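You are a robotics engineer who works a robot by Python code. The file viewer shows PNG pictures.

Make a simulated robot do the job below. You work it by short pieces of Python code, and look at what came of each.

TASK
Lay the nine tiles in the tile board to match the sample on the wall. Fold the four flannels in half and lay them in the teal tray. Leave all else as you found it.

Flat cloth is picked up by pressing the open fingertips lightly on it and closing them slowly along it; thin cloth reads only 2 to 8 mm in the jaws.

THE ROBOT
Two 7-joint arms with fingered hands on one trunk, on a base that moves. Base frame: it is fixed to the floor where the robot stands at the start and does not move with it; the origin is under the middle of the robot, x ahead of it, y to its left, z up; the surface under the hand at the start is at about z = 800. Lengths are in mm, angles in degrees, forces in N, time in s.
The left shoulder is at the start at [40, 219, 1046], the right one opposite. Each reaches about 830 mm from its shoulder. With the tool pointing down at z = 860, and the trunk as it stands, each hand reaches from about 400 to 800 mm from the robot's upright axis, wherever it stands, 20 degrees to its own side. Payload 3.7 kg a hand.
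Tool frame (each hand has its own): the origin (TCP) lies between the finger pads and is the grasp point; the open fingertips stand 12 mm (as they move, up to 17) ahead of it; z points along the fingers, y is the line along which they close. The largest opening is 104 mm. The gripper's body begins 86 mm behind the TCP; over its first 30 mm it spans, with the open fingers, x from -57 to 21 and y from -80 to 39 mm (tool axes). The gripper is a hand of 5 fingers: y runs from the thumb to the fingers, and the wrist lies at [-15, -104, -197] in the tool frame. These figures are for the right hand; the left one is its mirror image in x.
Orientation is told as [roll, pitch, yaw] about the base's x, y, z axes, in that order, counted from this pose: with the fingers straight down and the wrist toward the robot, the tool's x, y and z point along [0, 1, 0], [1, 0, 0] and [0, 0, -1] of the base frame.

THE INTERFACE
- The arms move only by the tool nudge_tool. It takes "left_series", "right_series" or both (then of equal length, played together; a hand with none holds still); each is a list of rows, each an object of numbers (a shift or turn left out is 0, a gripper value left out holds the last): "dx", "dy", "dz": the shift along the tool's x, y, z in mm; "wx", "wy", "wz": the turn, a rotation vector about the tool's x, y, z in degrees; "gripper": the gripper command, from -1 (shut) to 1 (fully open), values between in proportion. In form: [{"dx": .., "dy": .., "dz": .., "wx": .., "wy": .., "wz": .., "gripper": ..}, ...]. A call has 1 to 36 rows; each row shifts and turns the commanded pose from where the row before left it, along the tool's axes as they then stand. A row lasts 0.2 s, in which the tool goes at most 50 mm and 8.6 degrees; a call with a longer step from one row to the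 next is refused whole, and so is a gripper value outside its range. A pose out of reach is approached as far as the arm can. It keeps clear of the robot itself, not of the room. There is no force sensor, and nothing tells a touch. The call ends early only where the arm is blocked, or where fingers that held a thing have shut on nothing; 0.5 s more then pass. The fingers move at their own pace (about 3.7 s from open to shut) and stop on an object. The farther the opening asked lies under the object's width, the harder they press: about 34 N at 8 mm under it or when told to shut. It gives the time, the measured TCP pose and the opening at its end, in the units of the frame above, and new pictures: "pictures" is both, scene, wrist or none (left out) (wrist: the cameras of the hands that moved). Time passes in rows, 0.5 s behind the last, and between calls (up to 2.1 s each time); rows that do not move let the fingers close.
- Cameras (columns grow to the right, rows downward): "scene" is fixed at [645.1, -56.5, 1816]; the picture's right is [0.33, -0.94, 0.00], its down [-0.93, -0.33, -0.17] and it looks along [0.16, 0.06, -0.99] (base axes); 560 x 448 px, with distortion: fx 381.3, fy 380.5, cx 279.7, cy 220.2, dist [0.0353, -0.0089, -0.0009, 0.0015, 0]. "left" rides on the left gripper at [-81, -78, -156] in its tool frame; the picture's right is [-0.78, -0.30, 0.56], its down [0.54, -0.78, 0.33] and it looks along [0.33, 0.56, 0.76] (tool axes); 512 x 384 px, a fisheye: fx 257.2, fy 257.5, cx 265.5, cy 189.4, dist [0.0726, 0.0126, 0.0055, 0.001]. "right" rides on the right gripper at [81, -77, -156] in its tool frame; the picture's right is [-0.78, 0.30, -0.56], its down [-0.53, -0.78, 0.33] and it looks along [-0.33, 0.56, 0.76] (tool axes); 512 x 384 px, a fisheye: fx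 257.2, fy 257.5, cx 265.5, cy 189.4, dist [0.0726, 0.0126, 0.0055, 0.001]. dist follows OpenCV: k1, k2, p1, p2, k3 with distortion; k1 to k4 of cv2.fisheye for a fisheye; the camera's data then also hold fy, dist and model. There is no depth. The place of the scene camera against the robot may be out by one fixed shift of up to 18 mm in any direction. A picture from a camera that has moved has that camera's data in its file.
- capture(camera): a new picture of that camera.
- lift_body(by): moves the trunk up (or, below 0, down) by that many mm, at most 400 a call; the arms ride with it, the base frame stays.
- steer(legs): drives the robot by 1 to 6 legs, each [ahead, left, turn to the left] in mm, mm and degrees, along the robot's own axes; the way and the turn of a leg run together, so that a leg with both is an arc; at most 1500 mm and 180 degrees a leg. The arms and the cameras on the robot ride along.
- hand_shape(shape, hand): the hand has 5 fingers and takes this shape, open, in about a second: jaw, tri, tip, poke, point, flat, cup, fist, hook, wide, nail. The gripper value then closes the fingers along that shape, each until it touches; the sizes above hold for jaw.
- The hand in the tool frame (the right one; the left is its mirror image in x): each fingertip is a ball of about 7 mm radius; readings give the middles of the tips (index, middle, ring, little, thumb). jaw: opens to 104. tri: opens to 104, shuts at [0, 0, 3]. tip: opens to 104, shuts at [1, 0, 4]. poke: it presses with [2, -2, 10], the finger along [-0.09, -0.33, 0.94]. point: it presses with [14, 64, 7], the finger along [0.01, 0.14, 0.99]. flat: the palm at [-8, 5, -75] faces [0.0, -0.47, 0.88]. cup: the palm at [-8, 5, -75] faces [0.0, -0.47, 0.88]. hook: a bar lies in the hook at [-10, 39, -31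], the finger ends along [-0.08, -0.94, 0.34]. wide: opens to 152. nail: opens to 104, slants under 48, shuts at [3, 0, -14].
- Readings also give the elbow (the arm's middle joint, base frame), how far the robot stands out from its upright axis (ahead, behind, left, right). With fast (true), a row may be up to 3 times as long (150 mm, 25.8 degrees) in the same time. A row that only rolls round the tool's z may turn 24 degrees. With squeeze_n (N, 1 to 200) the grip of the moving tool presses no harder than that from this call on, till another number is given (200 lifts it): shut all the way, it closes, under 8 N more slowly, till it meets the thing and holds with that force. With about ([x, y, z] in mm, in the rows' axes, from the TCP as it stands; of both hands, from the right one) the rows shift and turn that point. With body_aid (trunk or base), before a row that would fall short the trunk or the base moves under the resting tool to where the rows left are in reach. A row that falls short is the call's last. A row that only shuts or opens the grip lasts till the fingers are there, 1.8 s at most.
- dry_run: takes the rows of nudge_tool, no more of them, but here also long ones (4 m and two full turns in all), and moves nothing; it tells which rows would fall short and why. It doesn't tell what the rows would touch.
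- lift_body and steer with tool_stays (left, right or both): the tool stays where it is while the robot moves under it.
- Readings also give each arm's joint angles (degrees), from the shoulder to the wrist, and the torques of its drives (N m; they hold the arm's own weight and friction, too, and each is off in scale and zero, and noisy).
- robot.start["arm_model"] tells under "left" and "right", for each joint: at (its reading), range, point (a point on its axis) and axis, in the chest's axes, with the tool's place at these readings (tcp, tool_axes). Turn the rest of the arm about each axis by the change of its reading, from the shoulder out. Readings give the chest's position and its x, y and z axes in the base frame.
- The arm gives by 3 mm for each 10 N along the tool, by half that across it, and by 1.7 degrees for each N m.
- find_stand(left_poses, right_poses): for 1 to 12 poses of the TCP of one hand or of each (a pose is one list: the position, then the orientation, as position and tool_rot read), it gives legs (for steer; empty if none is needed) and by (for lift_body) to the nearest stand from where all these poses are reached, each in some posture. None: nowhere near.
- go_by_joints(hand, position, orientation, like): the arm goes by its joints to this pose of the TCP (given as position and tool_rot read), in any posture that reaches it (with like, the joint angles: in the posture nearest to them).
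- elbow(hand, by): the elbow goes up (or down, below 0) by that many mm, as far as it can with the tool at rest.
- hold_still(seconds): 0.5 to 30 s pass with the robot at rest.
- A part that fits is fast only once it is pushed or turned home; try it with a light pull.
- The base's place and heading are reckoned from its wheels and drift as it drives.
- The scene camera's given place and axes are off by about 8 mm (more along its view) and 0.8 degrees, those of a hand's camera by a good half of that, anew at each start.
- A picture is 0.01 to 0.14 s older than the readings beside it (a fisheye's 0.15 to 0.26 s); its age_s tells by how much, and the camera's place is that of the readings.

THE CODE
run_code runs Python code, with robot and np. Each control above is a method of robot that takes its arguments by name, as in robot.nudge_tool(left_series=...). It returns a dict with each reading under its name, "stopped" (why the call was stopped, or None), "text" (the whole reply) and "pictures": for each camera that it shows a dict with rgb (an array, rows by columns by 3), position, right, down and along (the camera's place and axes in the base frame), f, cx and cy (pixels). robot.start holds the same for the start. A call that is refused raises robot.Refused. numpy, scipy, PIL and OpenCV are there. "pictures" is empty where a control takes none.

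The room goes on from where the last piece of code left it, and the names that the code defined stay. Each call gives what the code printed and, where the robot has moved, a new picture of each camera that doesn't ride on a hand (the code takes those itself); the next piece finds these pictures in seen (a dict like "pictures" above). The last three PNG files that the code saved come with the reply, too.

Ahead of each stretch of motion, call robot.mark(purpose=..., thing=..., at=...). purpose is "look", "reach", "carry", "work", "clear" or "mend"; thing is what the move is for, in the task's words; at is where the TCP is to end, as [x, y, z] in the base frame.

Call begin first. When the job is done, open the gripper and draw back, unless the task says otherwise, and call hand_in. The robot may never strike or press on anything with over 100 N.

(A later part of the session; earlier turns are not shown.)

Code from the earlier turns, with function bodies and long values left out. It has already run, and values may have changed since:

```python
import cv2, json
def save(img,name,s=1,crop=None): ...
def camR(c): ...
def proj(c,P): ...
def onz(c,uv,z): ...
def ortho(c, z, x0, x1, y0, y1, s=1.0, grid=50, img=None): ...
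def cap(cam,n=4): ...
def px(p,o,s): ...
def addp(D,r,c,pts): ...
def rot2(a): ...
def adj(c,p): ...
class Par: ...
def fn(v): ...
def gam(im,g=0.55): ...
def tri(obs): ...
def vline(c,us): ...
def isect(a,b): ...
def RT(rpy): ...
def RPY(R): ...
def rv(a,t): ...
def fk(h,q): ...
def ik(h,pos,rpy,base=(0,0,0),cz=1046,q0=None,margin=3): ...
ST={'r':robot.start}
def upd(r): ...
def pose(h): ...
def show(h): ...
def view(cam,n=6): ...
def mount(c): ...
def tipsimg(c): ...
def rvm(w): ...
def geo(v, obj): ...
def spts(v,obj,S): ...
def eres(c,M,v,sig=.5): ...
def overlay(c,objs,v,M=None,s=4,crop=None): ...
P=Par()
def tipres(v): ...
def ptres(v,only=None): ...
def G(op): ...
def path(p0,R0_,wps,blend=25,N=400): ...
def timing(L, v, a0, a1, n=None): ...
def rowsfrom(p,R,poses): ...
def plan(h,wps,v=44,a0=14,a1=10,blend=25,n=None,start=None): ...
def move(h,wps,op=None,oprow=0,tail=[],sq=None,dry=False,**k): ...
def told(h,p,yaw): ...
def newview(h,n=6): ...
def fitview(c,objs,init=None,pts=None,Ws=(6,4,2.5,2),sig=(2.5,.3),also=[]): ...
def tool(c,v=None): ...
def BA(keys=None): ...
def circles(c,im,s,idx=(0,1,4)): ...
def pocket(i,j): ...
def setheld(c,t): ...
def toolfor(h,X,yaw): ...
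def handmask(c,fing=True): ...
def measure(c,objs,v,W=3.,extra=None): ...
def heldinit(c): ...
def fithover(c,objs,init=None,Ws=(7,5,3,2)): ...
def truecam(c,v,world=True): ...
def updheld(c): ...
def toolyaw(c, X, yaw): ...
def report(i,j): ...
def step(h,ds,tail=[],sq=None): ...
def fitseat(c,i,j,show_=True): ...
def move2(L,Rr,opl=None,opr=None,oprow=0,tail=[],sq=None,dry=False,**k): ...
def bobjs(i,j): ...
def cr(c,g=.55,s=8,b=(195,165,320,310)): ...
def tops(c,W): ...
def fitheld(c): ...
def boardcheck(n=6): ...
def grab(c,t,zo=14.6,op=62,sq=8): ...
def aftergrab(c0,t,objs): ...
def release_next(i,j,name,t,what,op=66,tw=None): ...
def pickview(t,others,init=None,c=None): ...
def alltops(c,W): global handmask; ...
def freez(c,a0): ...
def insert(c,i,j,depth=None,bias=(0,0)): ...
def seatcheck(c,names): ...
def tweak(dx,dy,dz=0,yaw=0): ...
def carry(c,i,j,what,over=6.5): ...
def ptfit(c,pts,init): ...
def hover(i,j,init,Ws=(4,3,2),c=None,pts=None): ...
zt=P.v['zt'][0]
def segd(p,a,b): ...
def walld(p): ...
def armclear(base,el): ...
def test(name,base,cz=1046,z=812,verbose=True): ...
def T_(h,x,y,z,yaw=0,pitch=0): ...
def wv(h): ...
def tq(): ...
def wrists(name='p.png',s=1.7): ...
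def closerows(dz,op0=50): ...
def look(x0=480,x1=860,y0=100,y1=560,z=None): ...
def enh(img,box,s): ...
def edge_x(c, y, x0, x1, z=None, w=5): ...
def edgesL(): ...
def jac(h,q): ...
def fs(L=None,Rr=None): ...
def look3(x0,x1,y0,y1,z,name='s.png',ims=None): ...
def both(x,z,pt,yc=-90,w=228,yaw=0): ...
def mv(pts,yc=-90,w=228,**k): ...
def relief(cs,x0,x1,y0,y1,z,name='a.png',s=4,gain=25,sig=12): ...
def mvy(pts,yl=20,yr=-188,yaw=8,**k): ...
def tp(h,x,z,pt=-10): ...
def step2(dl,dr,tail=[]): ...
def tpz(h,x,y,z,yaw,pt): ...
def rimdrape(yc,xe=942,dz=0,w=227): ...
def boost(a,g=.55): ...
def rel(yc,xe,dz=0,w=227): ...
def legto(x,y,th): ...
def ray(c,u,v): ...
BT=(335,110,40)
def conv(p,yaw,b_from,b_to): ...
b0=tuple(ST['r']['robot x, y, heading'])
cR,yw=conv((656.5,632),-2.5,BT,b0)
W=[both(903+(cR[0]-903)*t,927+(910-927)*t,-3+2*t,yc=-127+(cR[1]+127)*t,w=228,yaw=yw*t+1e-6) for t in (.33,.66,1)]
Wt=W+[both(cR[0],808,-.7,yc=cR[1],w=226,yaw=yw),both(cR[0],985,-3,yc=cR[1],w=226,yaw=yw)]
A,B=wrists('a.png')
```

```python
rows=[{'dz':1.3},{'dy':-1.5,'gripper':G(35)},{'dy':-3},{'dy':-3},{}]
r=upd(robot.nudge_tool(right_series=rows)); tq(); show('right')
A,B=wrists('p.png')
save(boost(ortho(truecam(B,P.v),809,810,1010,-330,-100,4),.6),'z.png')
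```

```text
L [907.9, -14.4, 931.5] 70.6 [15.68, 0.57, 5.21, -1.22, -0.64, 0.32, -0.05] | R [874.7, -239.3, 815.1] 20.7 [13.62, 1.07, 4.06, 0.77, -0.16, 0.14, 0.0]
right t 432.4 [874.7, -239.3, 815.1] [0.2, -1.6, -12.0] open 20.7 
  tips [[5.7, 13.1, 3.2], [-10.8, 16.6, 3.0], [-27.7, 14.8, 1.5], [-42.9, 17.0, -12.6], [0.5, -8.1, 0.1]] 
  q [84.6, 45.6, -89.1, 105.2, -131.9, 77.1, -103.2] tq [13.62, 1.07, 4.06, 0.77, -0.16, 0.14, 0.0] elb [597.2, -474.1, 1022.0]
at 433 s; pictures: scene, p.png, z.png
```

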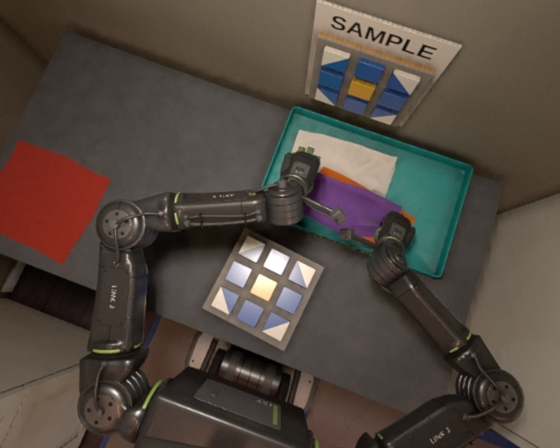

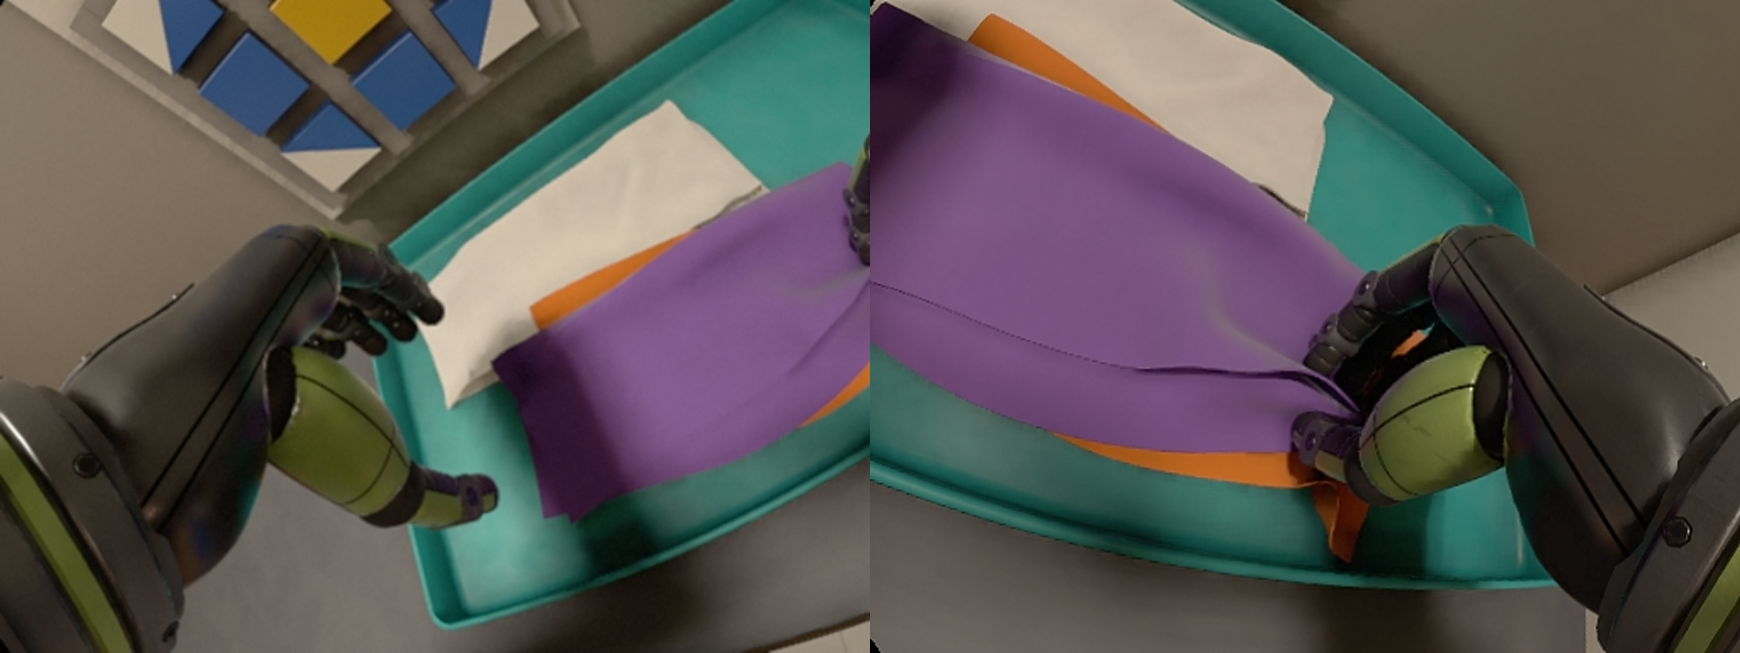

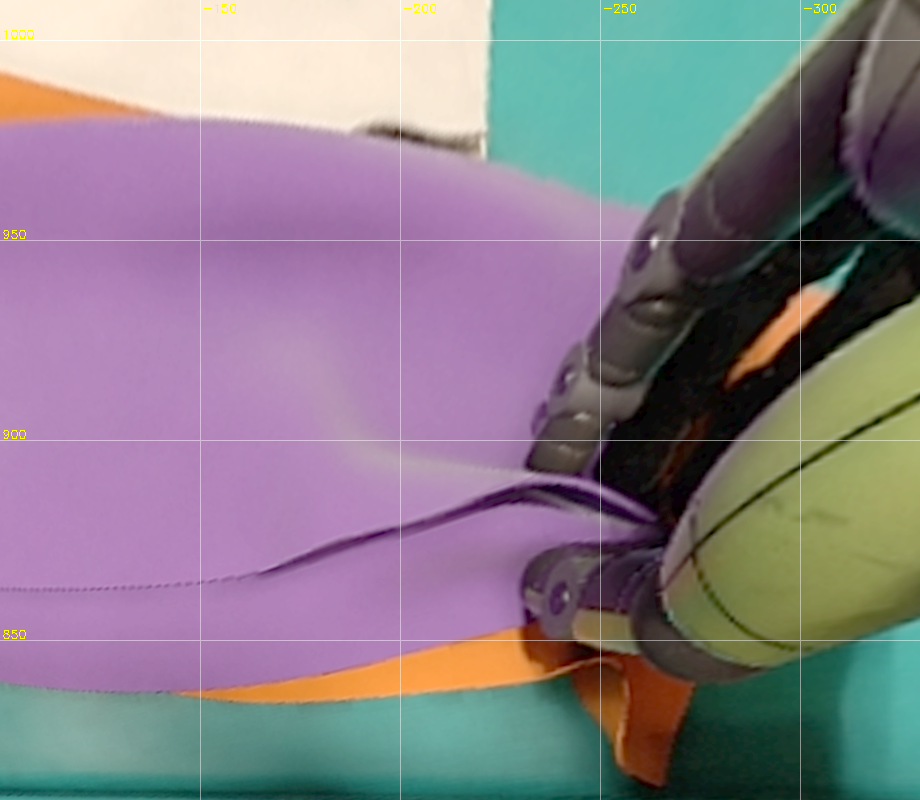

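```python
rows=[{'dy':1.5,'gripper':G(52)},{'dy':2},{'dy':2},{'dy':2},{'dy':1},{},{}]
r=upd(robot.nudge_tool(right_series=rows)); tq(); show('right')
A,B=wrists('p.png')
save(boost(ortho(truecam(B,P.v),809,810,1010,-330,-100,4),.6),'z.png')
```

```text
L [907.9, -14.4, 931.6] 70.6 [16.0, 0.78, 5.44, -1.7, -0.62, 0.27, -0.1] | R [883.1, -241.6, 814.8] 29.4 [13.92, 1.04, 4.11, 0.83, -0.18, 0.08, 0.07]
right t 434.6 [883.1, -241.6, 814.8] [0.1, -1.6, -12.0] open 29.4 
  tips [[5.5, 18.8, 3.2], [-10.7, 23.3, 2.8], [-27.8, 21.7, -0.4], [-42.8, 22.8, -13.1], [1.3, -12.4, 0.8]] 
  q [84.7, 45.0, -89.0, 103.1, -131.6, 76.2, -104.5] tq [13.92, 1.04, 4.11, 0.83, -0.18, 0.08, 0.07] elb [598.9, -470.8, 1021.9]
at 435 s; pictures: scene, p.png, z.png
```

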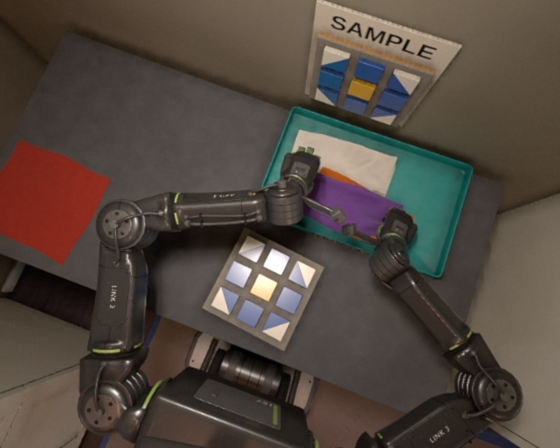

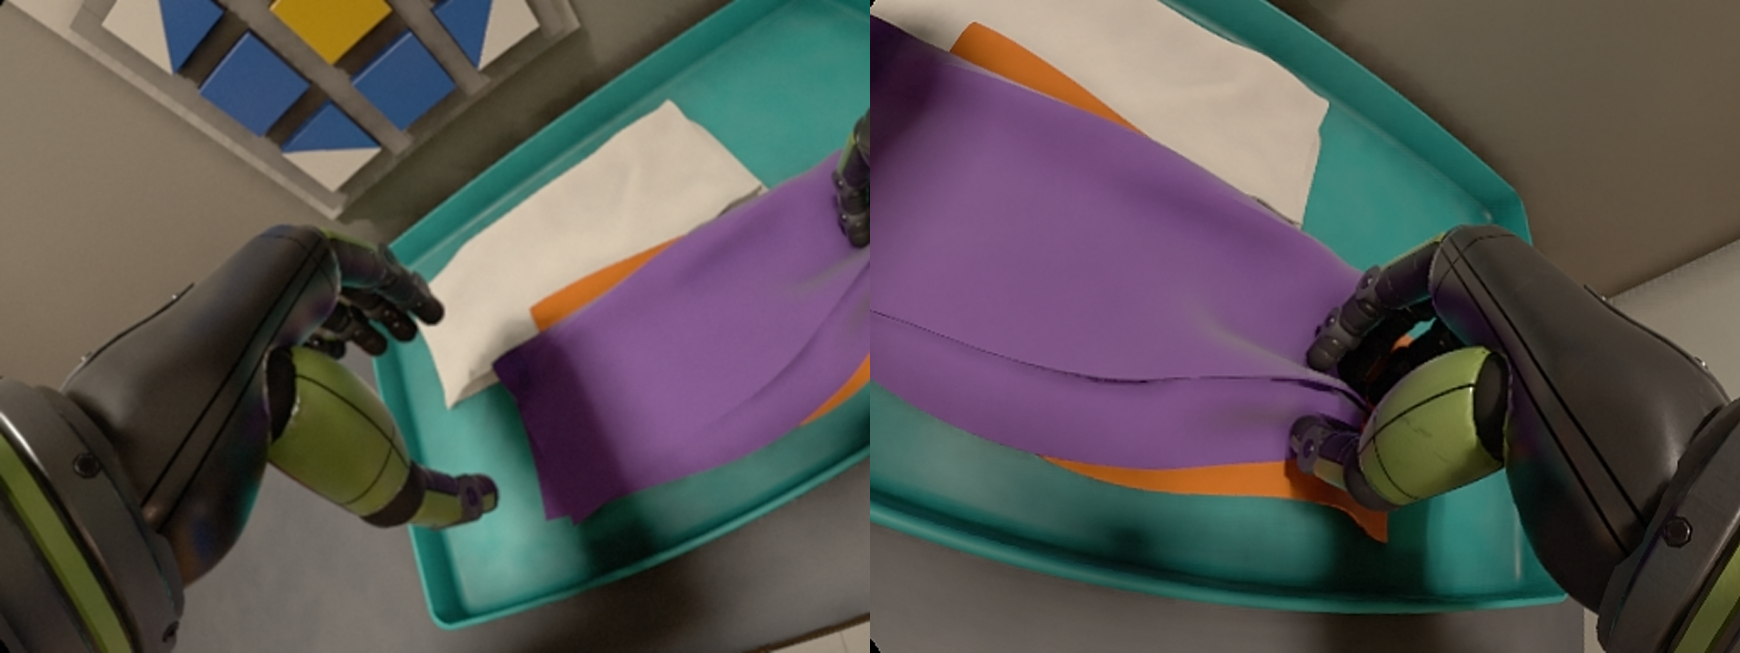

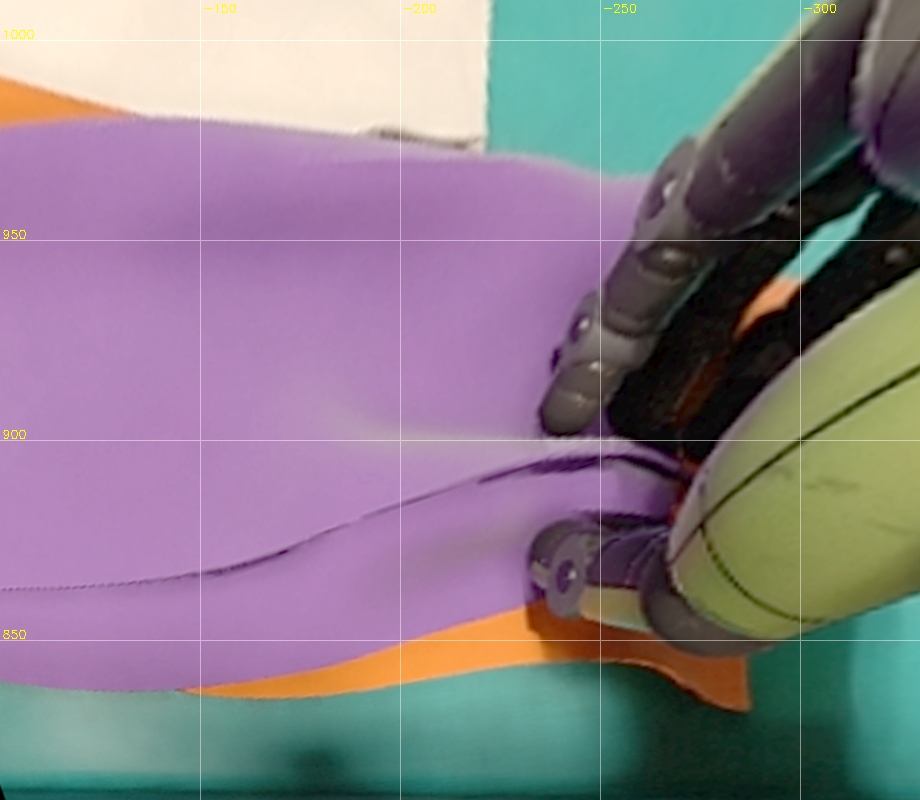

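```python
robot.mark(purpose='clear',thing='purple flannel',at=[888,-241,880])
r=move('right',[tpz('right',884,-241,845,-12,-1.7),tpz('right',890,-243,885,-8,-2)],v=20,a0=5,a1=7,blend=10); tq(); show('right')
A,B=wrists('p.png')
save(boost(ortho(truecam(B,P.v),809,810,1010,-330,-100,4),.6),'z.png')
```

```text
L [908.1, -14.4, 931.5] 70.6 [15.83, 0.56, 5.77, -1.34, -0.64, 0.2, 0.04] | R [888.7, -243.8, 884.5] 51.3 [15.28, 0.06, 5.24, -0.34, -0.51, -0.05, 0.03]
right t 436.8 [888.7, -243.8, 884.5] [0.0, -2.0, -7.9] open 51.3 
  tips [[5.9, 33.1, 3.4], [-10.9, 33.6, 4.3], [-28.2, 33.6, -0.2], [-43.3, 35.5, -12.2], [0.7, -34.1, 3.5]] 
  q [91.3, 45.9, -85.0, 102.2, -123.4, 78.8, -113.6] tq [15.28, 0.06, 5.24, -0.34, -0.51, -0.05, 0.03] elb [596.9, -475.0, 1050.9]
at 437 s; pictures: scene, p.png, z.png
```

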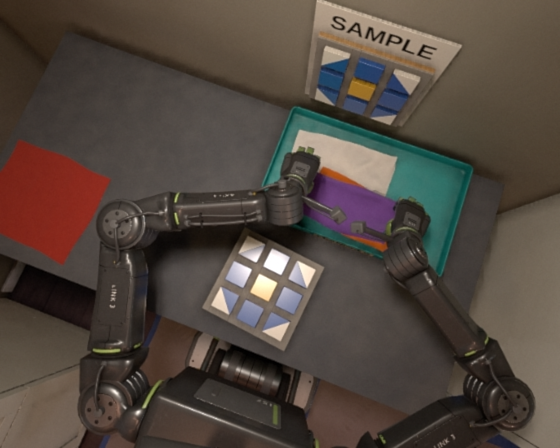

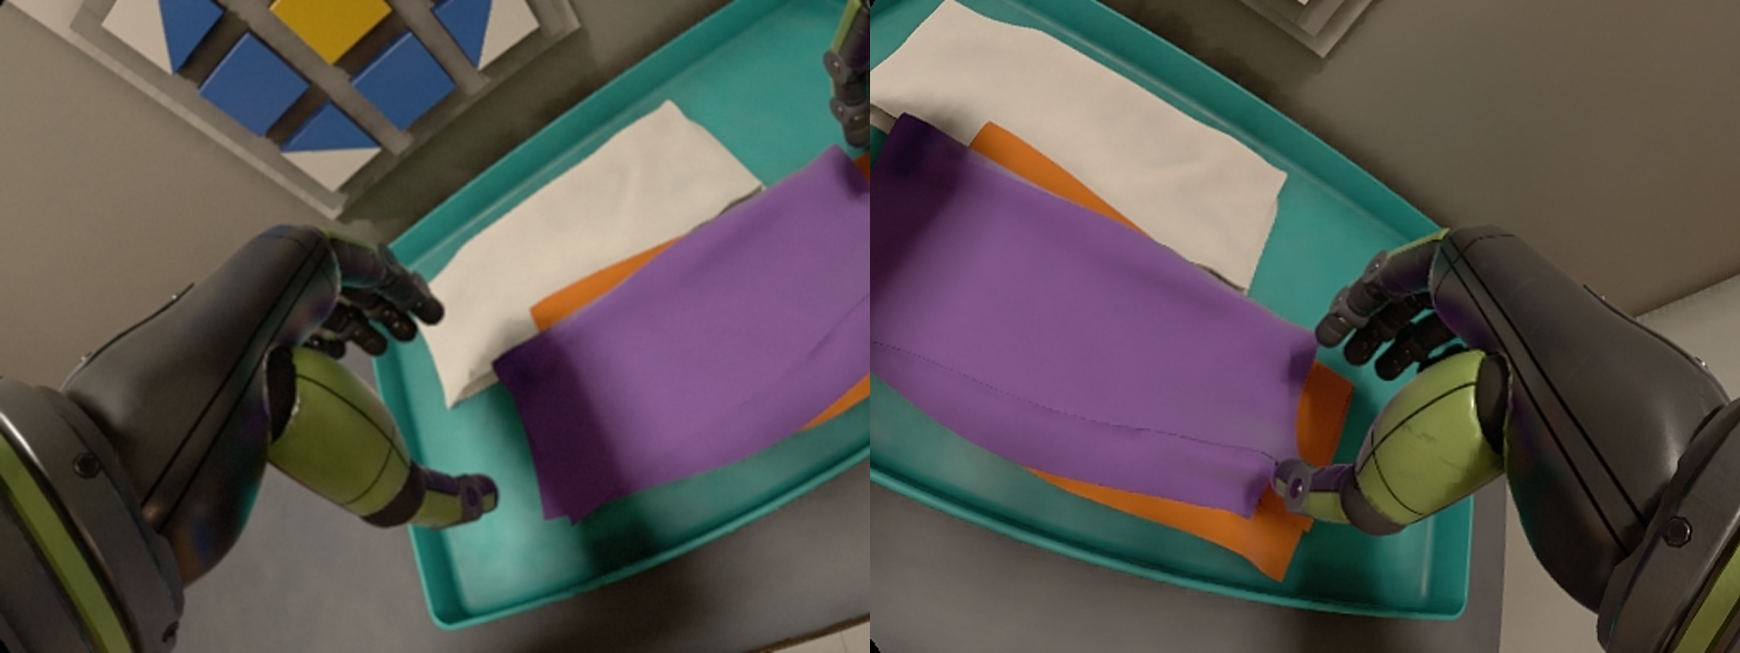

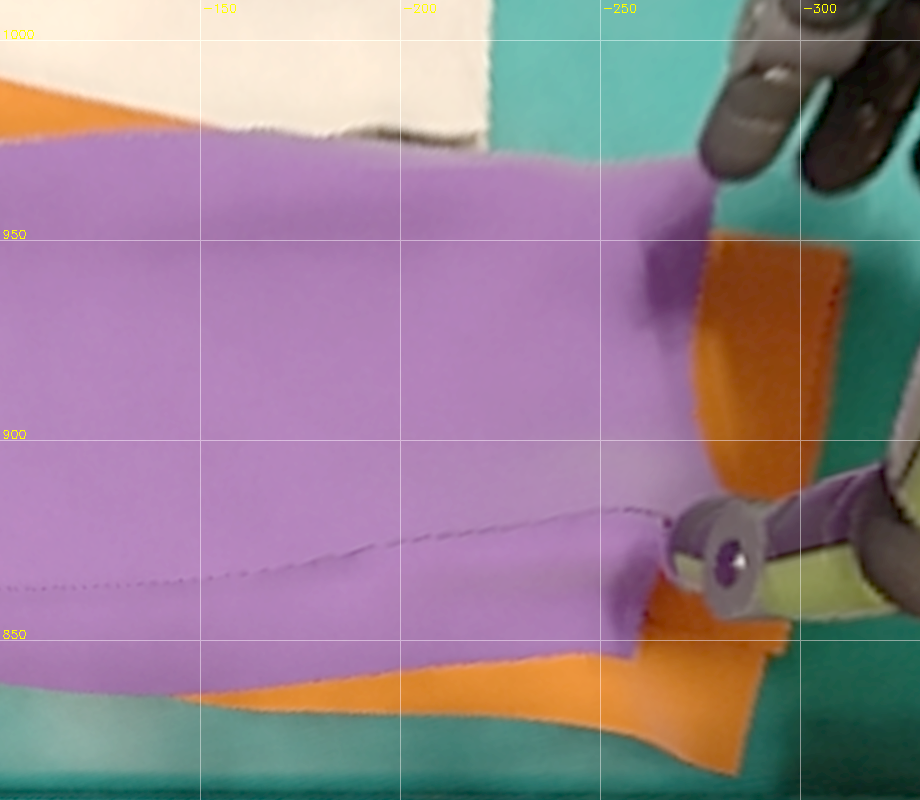

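```python
robot.mark(purpose='reach',thing='red flannel',at=[656,632,910])
W=[both(900+(cR[0]-900)*t,912,-2+t,yc=-127+(cR[1]+127)*t,w=230-3*t,yaw=-4+(yw+4)*t) for t in (.33,.66,1)]
r=move2([a for a,b in W],[b for a,b in W],opl=72,opr=72,v=42,a0=12,a1=10,blend=40); tq(); print(r['stopped'],r['left_elbow'],r['right_elbow'],r['left_joint angles'],r['right_joint angles'],r['stands out'])
b0=tuple(r['robot x, y, heading'])
for t in np.linspace(0,1,5):
    bt=tuple(np.array(b0)+(np.array(BT)-b0)*t); e,_=conv(r['left_elbow'],0,b0,bt); print(np.round(bt),e.round(),round(walld(e)))
S=view('scene',6); save(boost(ortho(truecam(S,P.v),808,790,1130,-420,100,2.2),.8),'z.png')
```

```text
L [981.9, 239.4, 913.2] 70.6 [17.14, 0.06, 4.34, 0.82, 0.39, 0.73, -0.01] | R [825.1, 70.8, 911.2] 69.0 [15.93, 3.29, 3.27, -0.92, -0.61, 0.35, 0.11]
None [624.1, 353.9, 1051.1] [652.1, -151.9, 1111.0] [90.3, 37.2, -73.5, 48.7, 99.6, -70.2, -33.4] [103.5, -16.5, -95.0, 61.9, -108.3, 106.7, -64.9] [730.0, 410.0, 470.0, 280.0]
[321. -42.   0.] [624. 354.] 501
[324.  -4.  10.] [555. 438.] 402
[328.  34.  20.] [479. 509.] 306
[332.  72.  30.] [398. 566.] 214
[335. 110.  40.] [315. 608.] 129
at 439 s; pictures: scene, z.png
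```

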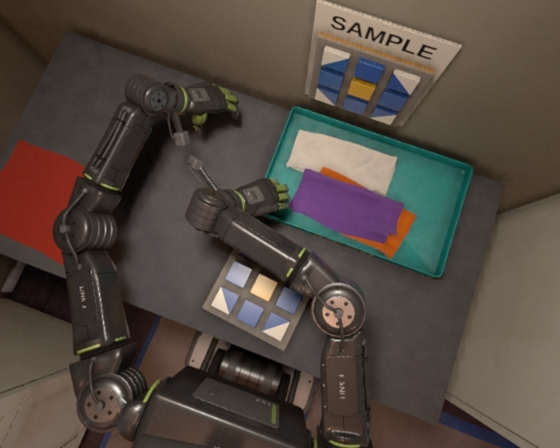

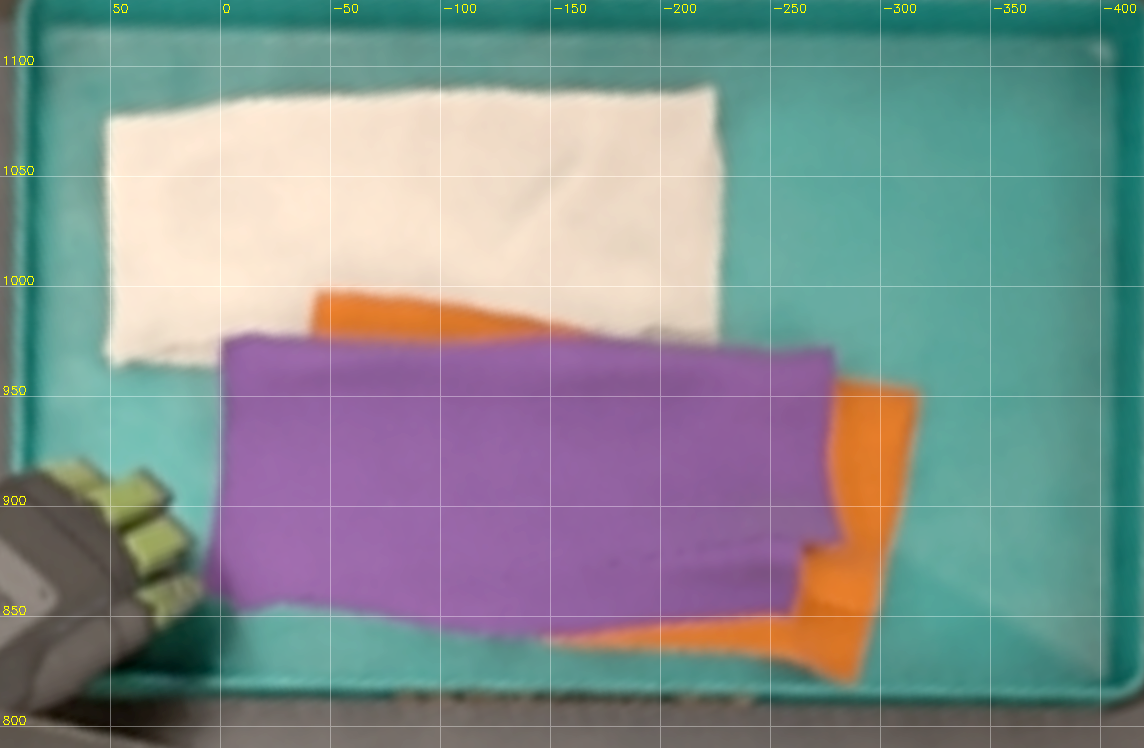

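```python
leg=legto(*BT); print(leg)
r=upd(robot.steer(legs=[leg])); tq(); print(r['stopped'], r['robot x, y, heading'], r['left_elbow'], r['left_tool_rot'], r['right_tool_rot'])
A,B=wrists('p.png'); S=view('scene',6)
look3(480,840,450,810,zt+1,ims=(A,B,S))
```

```text
[65.5, 137.8, 39.7]
L [687.4, 734.6, 912.7] 70.6 [17.06, 0.13, 4.55, 1.22, 0.39, 0.52, -0.01] | R [666.9, 504.4, 911.1] 69.0 [15.57, 3.15, 3.14, -0.91, -0.57, 0.45, 0.12]
None [337.2, 107.8, 37.7] [335.1, 606.0, 1051.0] [-0.1, -1.0, -4.5] [-0.3, -1.0, -4.4]
at 442 s; pictures: scene, p.png, s.png
```

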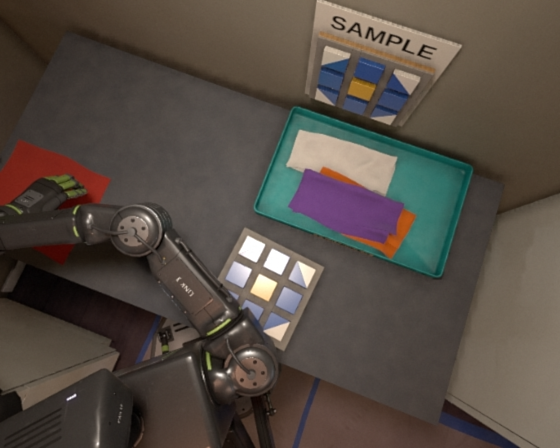

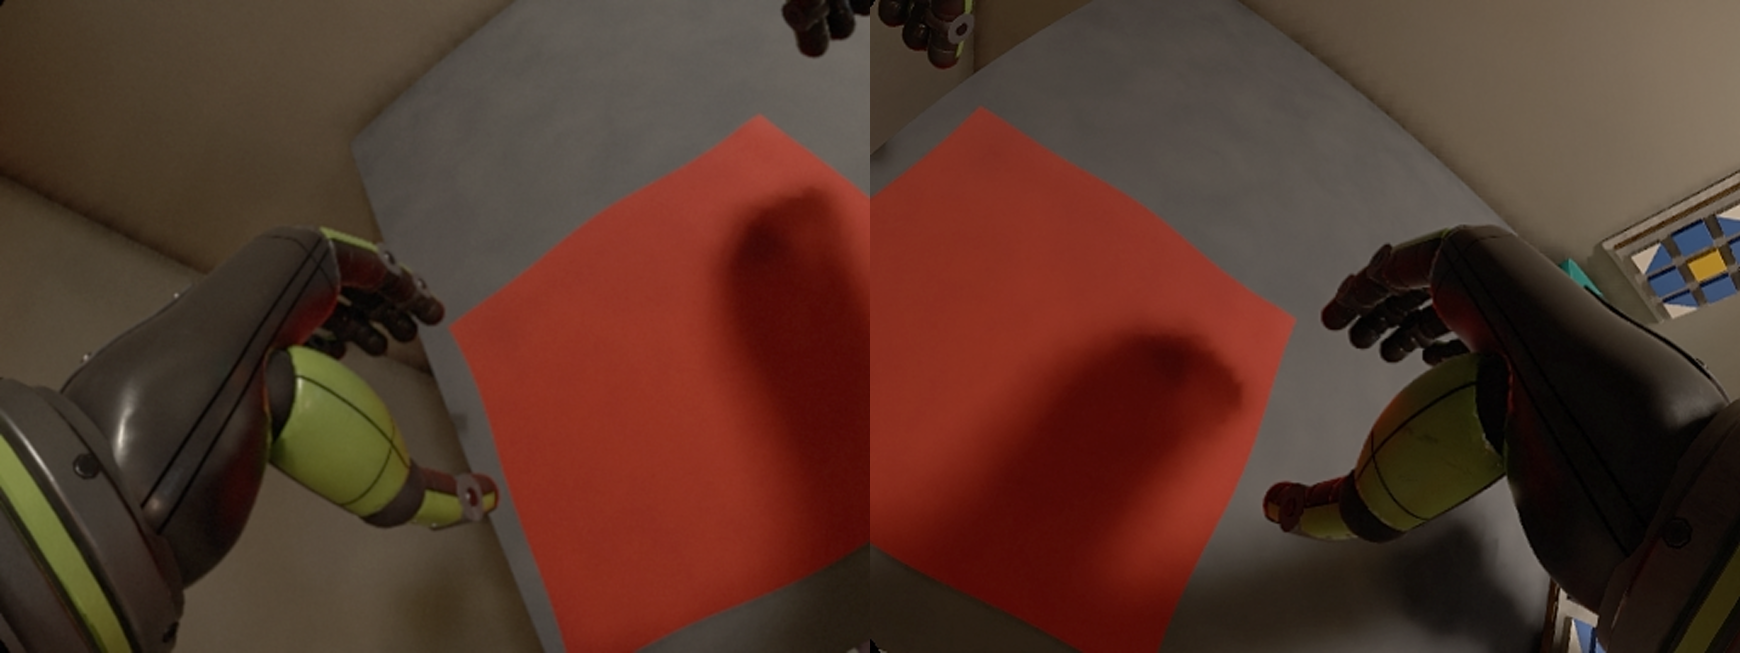

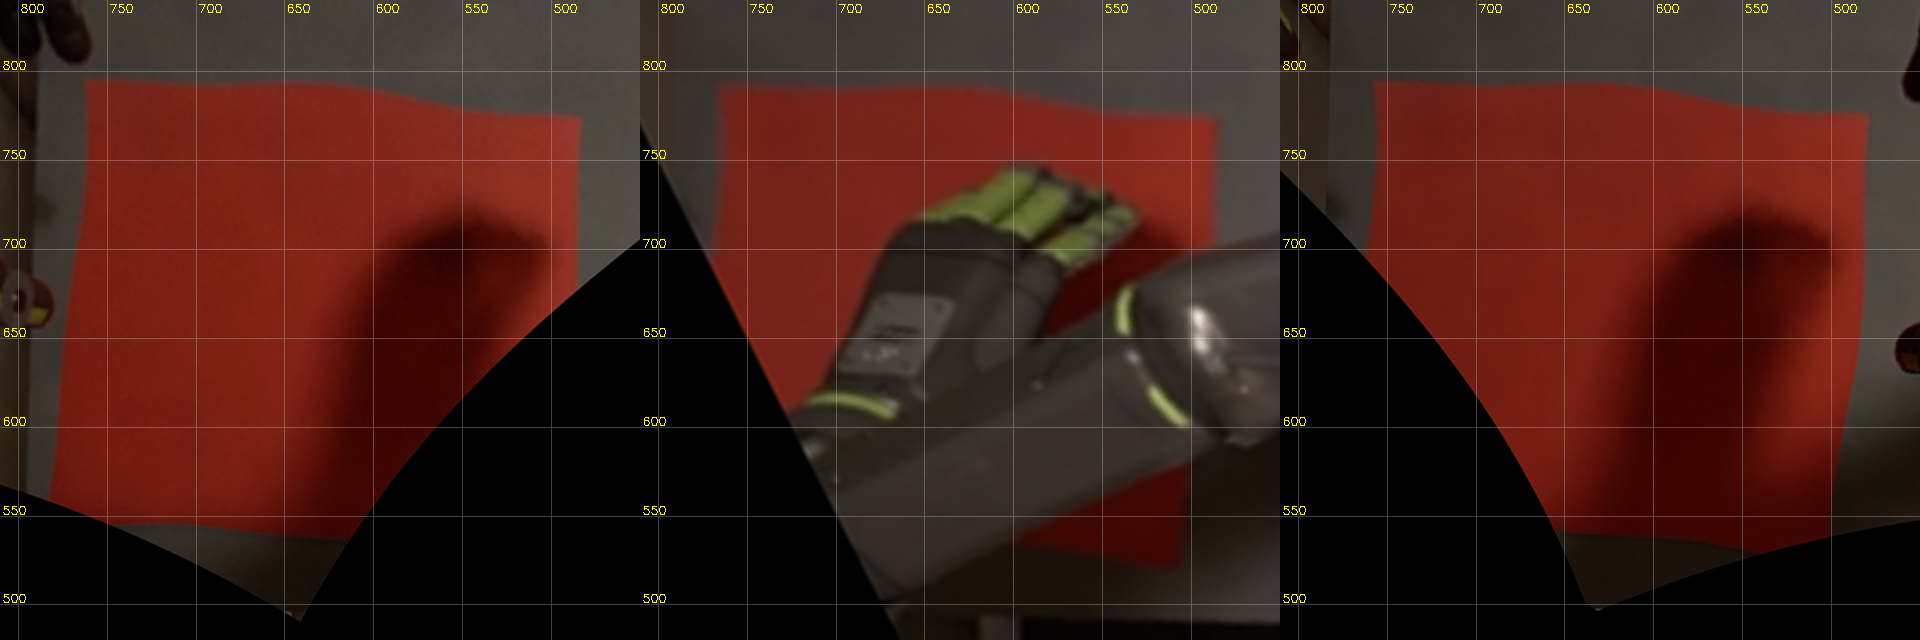

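```python
robot.mark(purpose='reach',thing='red flannel',at=[668,744,811])
Lw=[tpz('left',669,743.5,845,-4.5,-.7),tpz('left',668.5,744,811.5,-4.5,-.7)]
Rw=[tpz('right',651.5,511.5,840,-4,-.7),tpz('right',651,512,806.5,-4,-.7)]
move2(Lw,Rw,v=26,a0=9,a1=3,blend=15,dry=True)
r=move2(Lw,Rw,v=26,a0=9,a1=3,blend=15); tq(); show('left'); show('right')
A,B=wrists('p.png')
```

```text
9 every row is in reach
left fingertips at the last pose, as now bent (base frame): [[716.0, 733.0, 809.0], [717.0, 750.0, 809.0], [720.0, 767.0, 813.0], [722.0, 782.0, 826.0], [630.0, 746.0, 808.0]]
right fingertips at the last pose, as now bent (base frame): [[694.0, 512.0, 803.0], [693.0, 495.0, 802.0], [693.0, 478.0, 806.0], [692.0, 463.0, 819.0], [607.0, 512.0, 802.0]]
L [672.2, 744.2, 813.8] 70.6 [13.74, 0.63, 3.36, 0.07, 0.16, 0.36, -0.16] | R [649.7, 510.3, 809.1] 68.8 [12.67, 0.03, 1.89, 0.01, -0.14, 0.2, 0.0]
left t 444.5 [672.2, 744.2, 813.8] [0.0, -1.0, -4.6] open 70.6 
  tips [[-6.1, 43.0, 3.8], [11.2, 44.0, 4.7], [27.8, 43.5, -0.8], [43.2, 44.7, -13.4], [0.2, -43.8, 3.4]] 
  q [80.3, 40.0, -74.9, 50.6, 101.0, -60.7, -38.5] tq [13.74, 0.63, 3.36, 0.07, 0.16, 0.36, -0.16] elb [318.0, 608.9, 1005.1]
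right t 444.5 [649.7, 510.3, 809.1] [0.3, -0.6, -3.9] open 68.8 
  tips [[6.3, 42.8, 4.2], [-11.3, 42.5, 4.3], [-28.6, 44.4, -0.1], [-42.6, 45.3, -12.9], [0.0, -44.2, 2.9]] 
  q [88.7, -18.4, -96.0, 62.0, -120.8, 103.9, -60.4] tq [12.67, 0.03, 1.89, 0.01, -0.14, 0.2, 0.0] elb [661.9, 233.0, 1034.0]
at 444 s; pictures: scene, p.png
```

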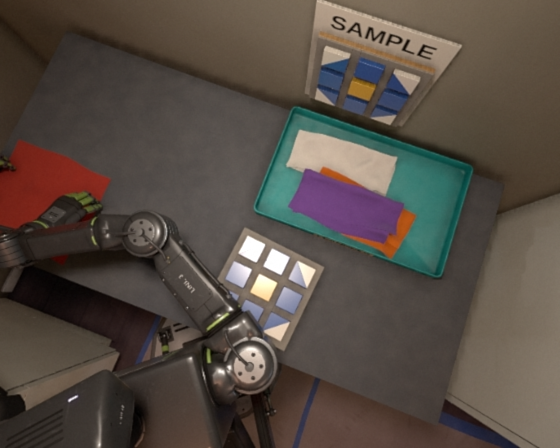

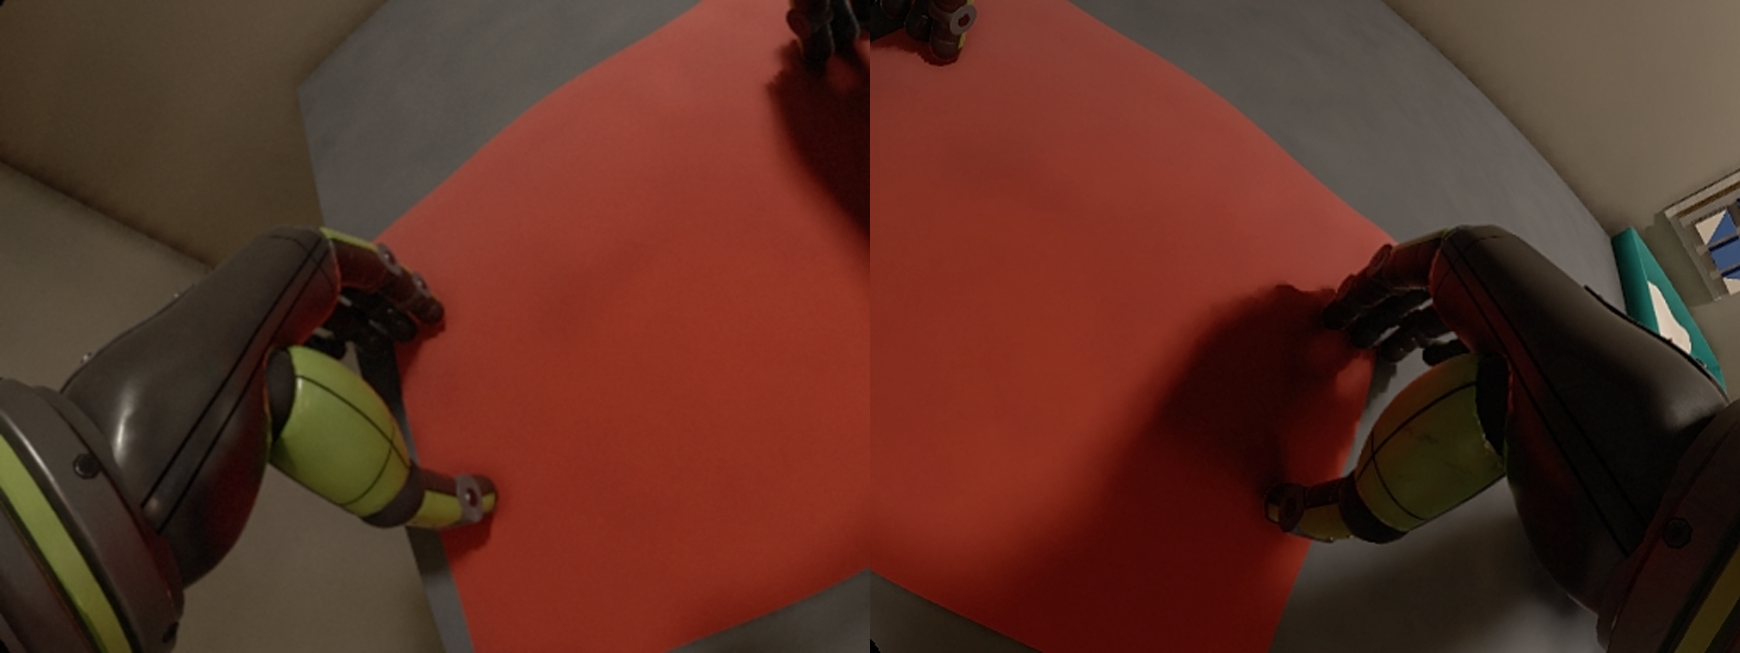

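```python
rows=[{'dz':0.8},{'gripper':G(44)}]
r=upd(robot.nudge_tool(left_series=rows,right_series=rows)); tq(); show('left'); show('right')
A,B=wrists('p.png')
save(np.concatenate([cv2.resize(boost(A['rgb'][120:350,170:400],.6),(800,800),interpolation=cv2.INTER_CUBIC),cv2.resize(boost(B['rgb'][120:350,140:370],.6),(800,800),interpolation=cv2.INTER_CUBIC)],1),'z.png')
```

```text
L [673.9, 744.5, 812.0] 21.4 [14.07, 2.17, 3.43, 0.48, 0.17, 0.1, -0.09] | R [652.2, 510.2, 807.2] 21.9 [13.56, -1.13, 2.86, 0.86, 0.17, 0.13, 0.06]
left t 446.0 [673.9, 744.5, 812.0] [0.0, -1.0, -4.5] open 21.4 
  tips [[-5.3, 12.6, 1.5], [11.6, 14.3, 2.0], [27.6, 15.2, 1.2], [42.7, 17.9, -11.8], [-1.8, -1.8, -3.0]] 
  q [80.1, 39.8, -74.8, 50.3, 101.1, -60.6, -38.7] tq [14.07, 2.17, 3.43, 0.48, 0.17, 0.1, -0.09] elb [319.0, 609.1, 1004.0]
right t 446.0 [652.2, 510.2, 807.2] [0.2, -0.9, -4.0] open 21.9 
  tips [[5.0, 8.5, 2.1], [-11.4, 18.6, 2.1], [-28.3, 17.2, -0.9], [-42.9, 17.1, -11.4], [2.2, -0.2, -3.8]] 
  q [88.6, -18.4, -96.3, 61.9, -121.1, 103.9, -60.3] tq [13.56, -1.13, 2.86, 0.86, 0.17, 0.13, 0.06] elb [662.1, 233.0, 1032.9]
at 447 s; pictures: scene, p.png, z.png
```

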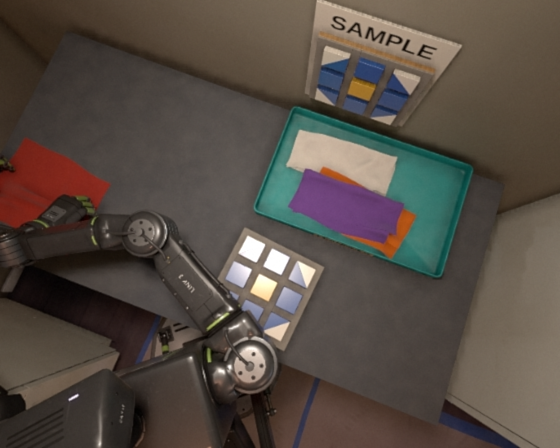

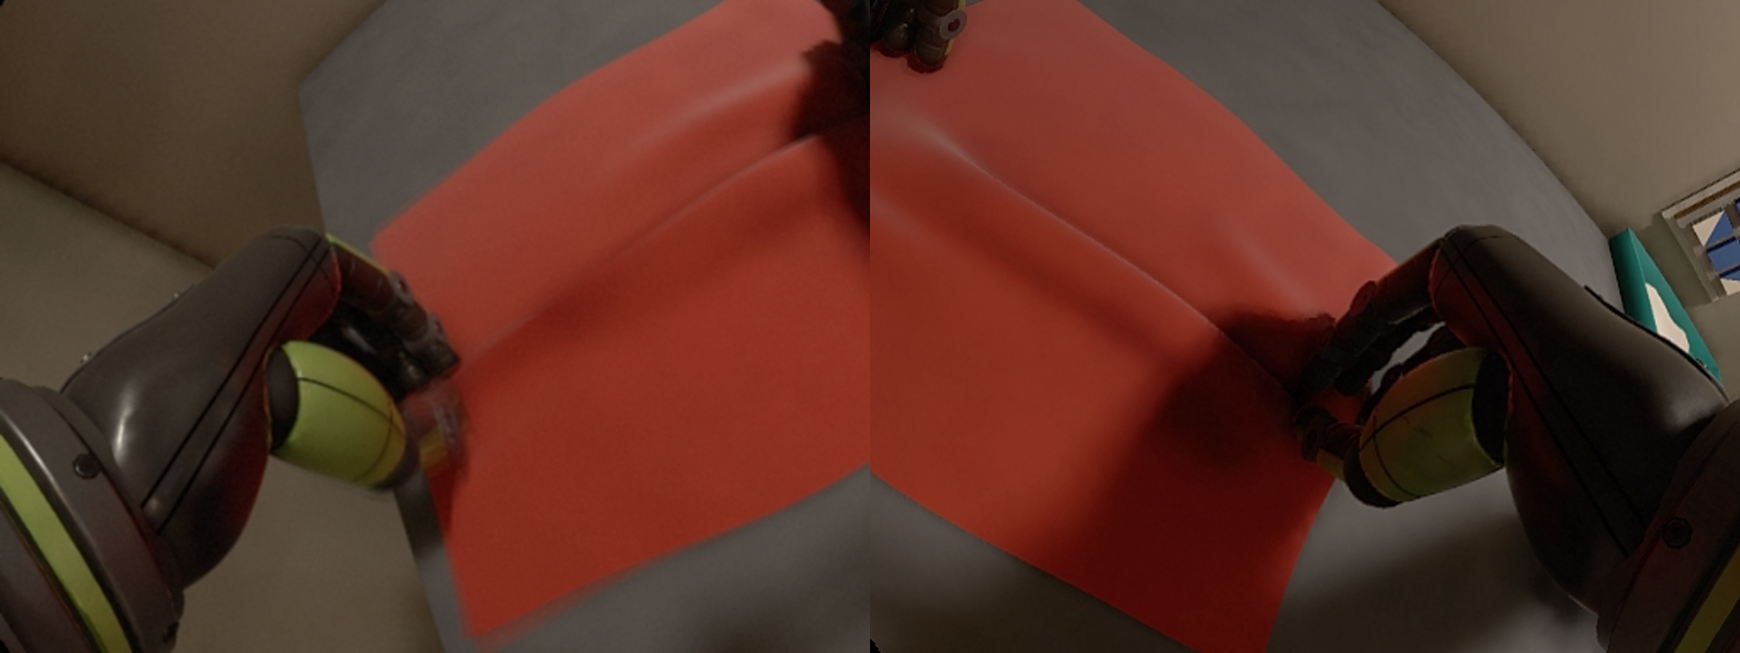

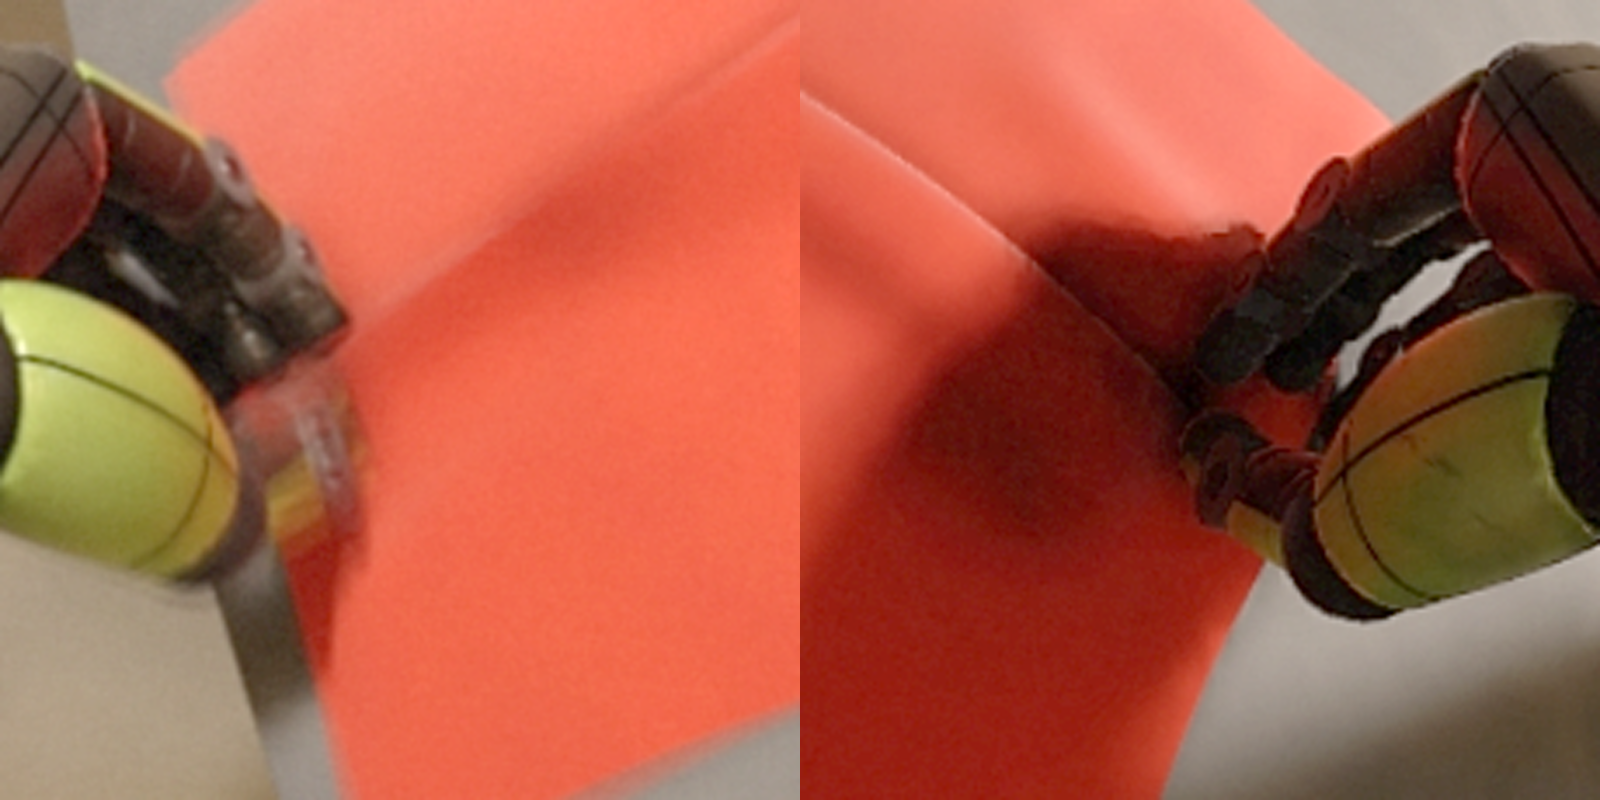

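```python
A,B=wrists('p.png'); S=view('scene',6)
save(np.concatenate([cv2.resize(boost(A['rgb'][120:350,170:400],.6),(800,800),interpolation=cv2.INTER_CUBIC),cv2.resize(boost(B['rgb'][120:350,140:370],.5),(800,800),interpolation=cv2.INTER_CUBIC)],1),'z.png')
look3(500,820,450,810,zt+2,ims=(A,B,S))
```

```text
at 447 s; pictures: p.png, z.png, s.png
```

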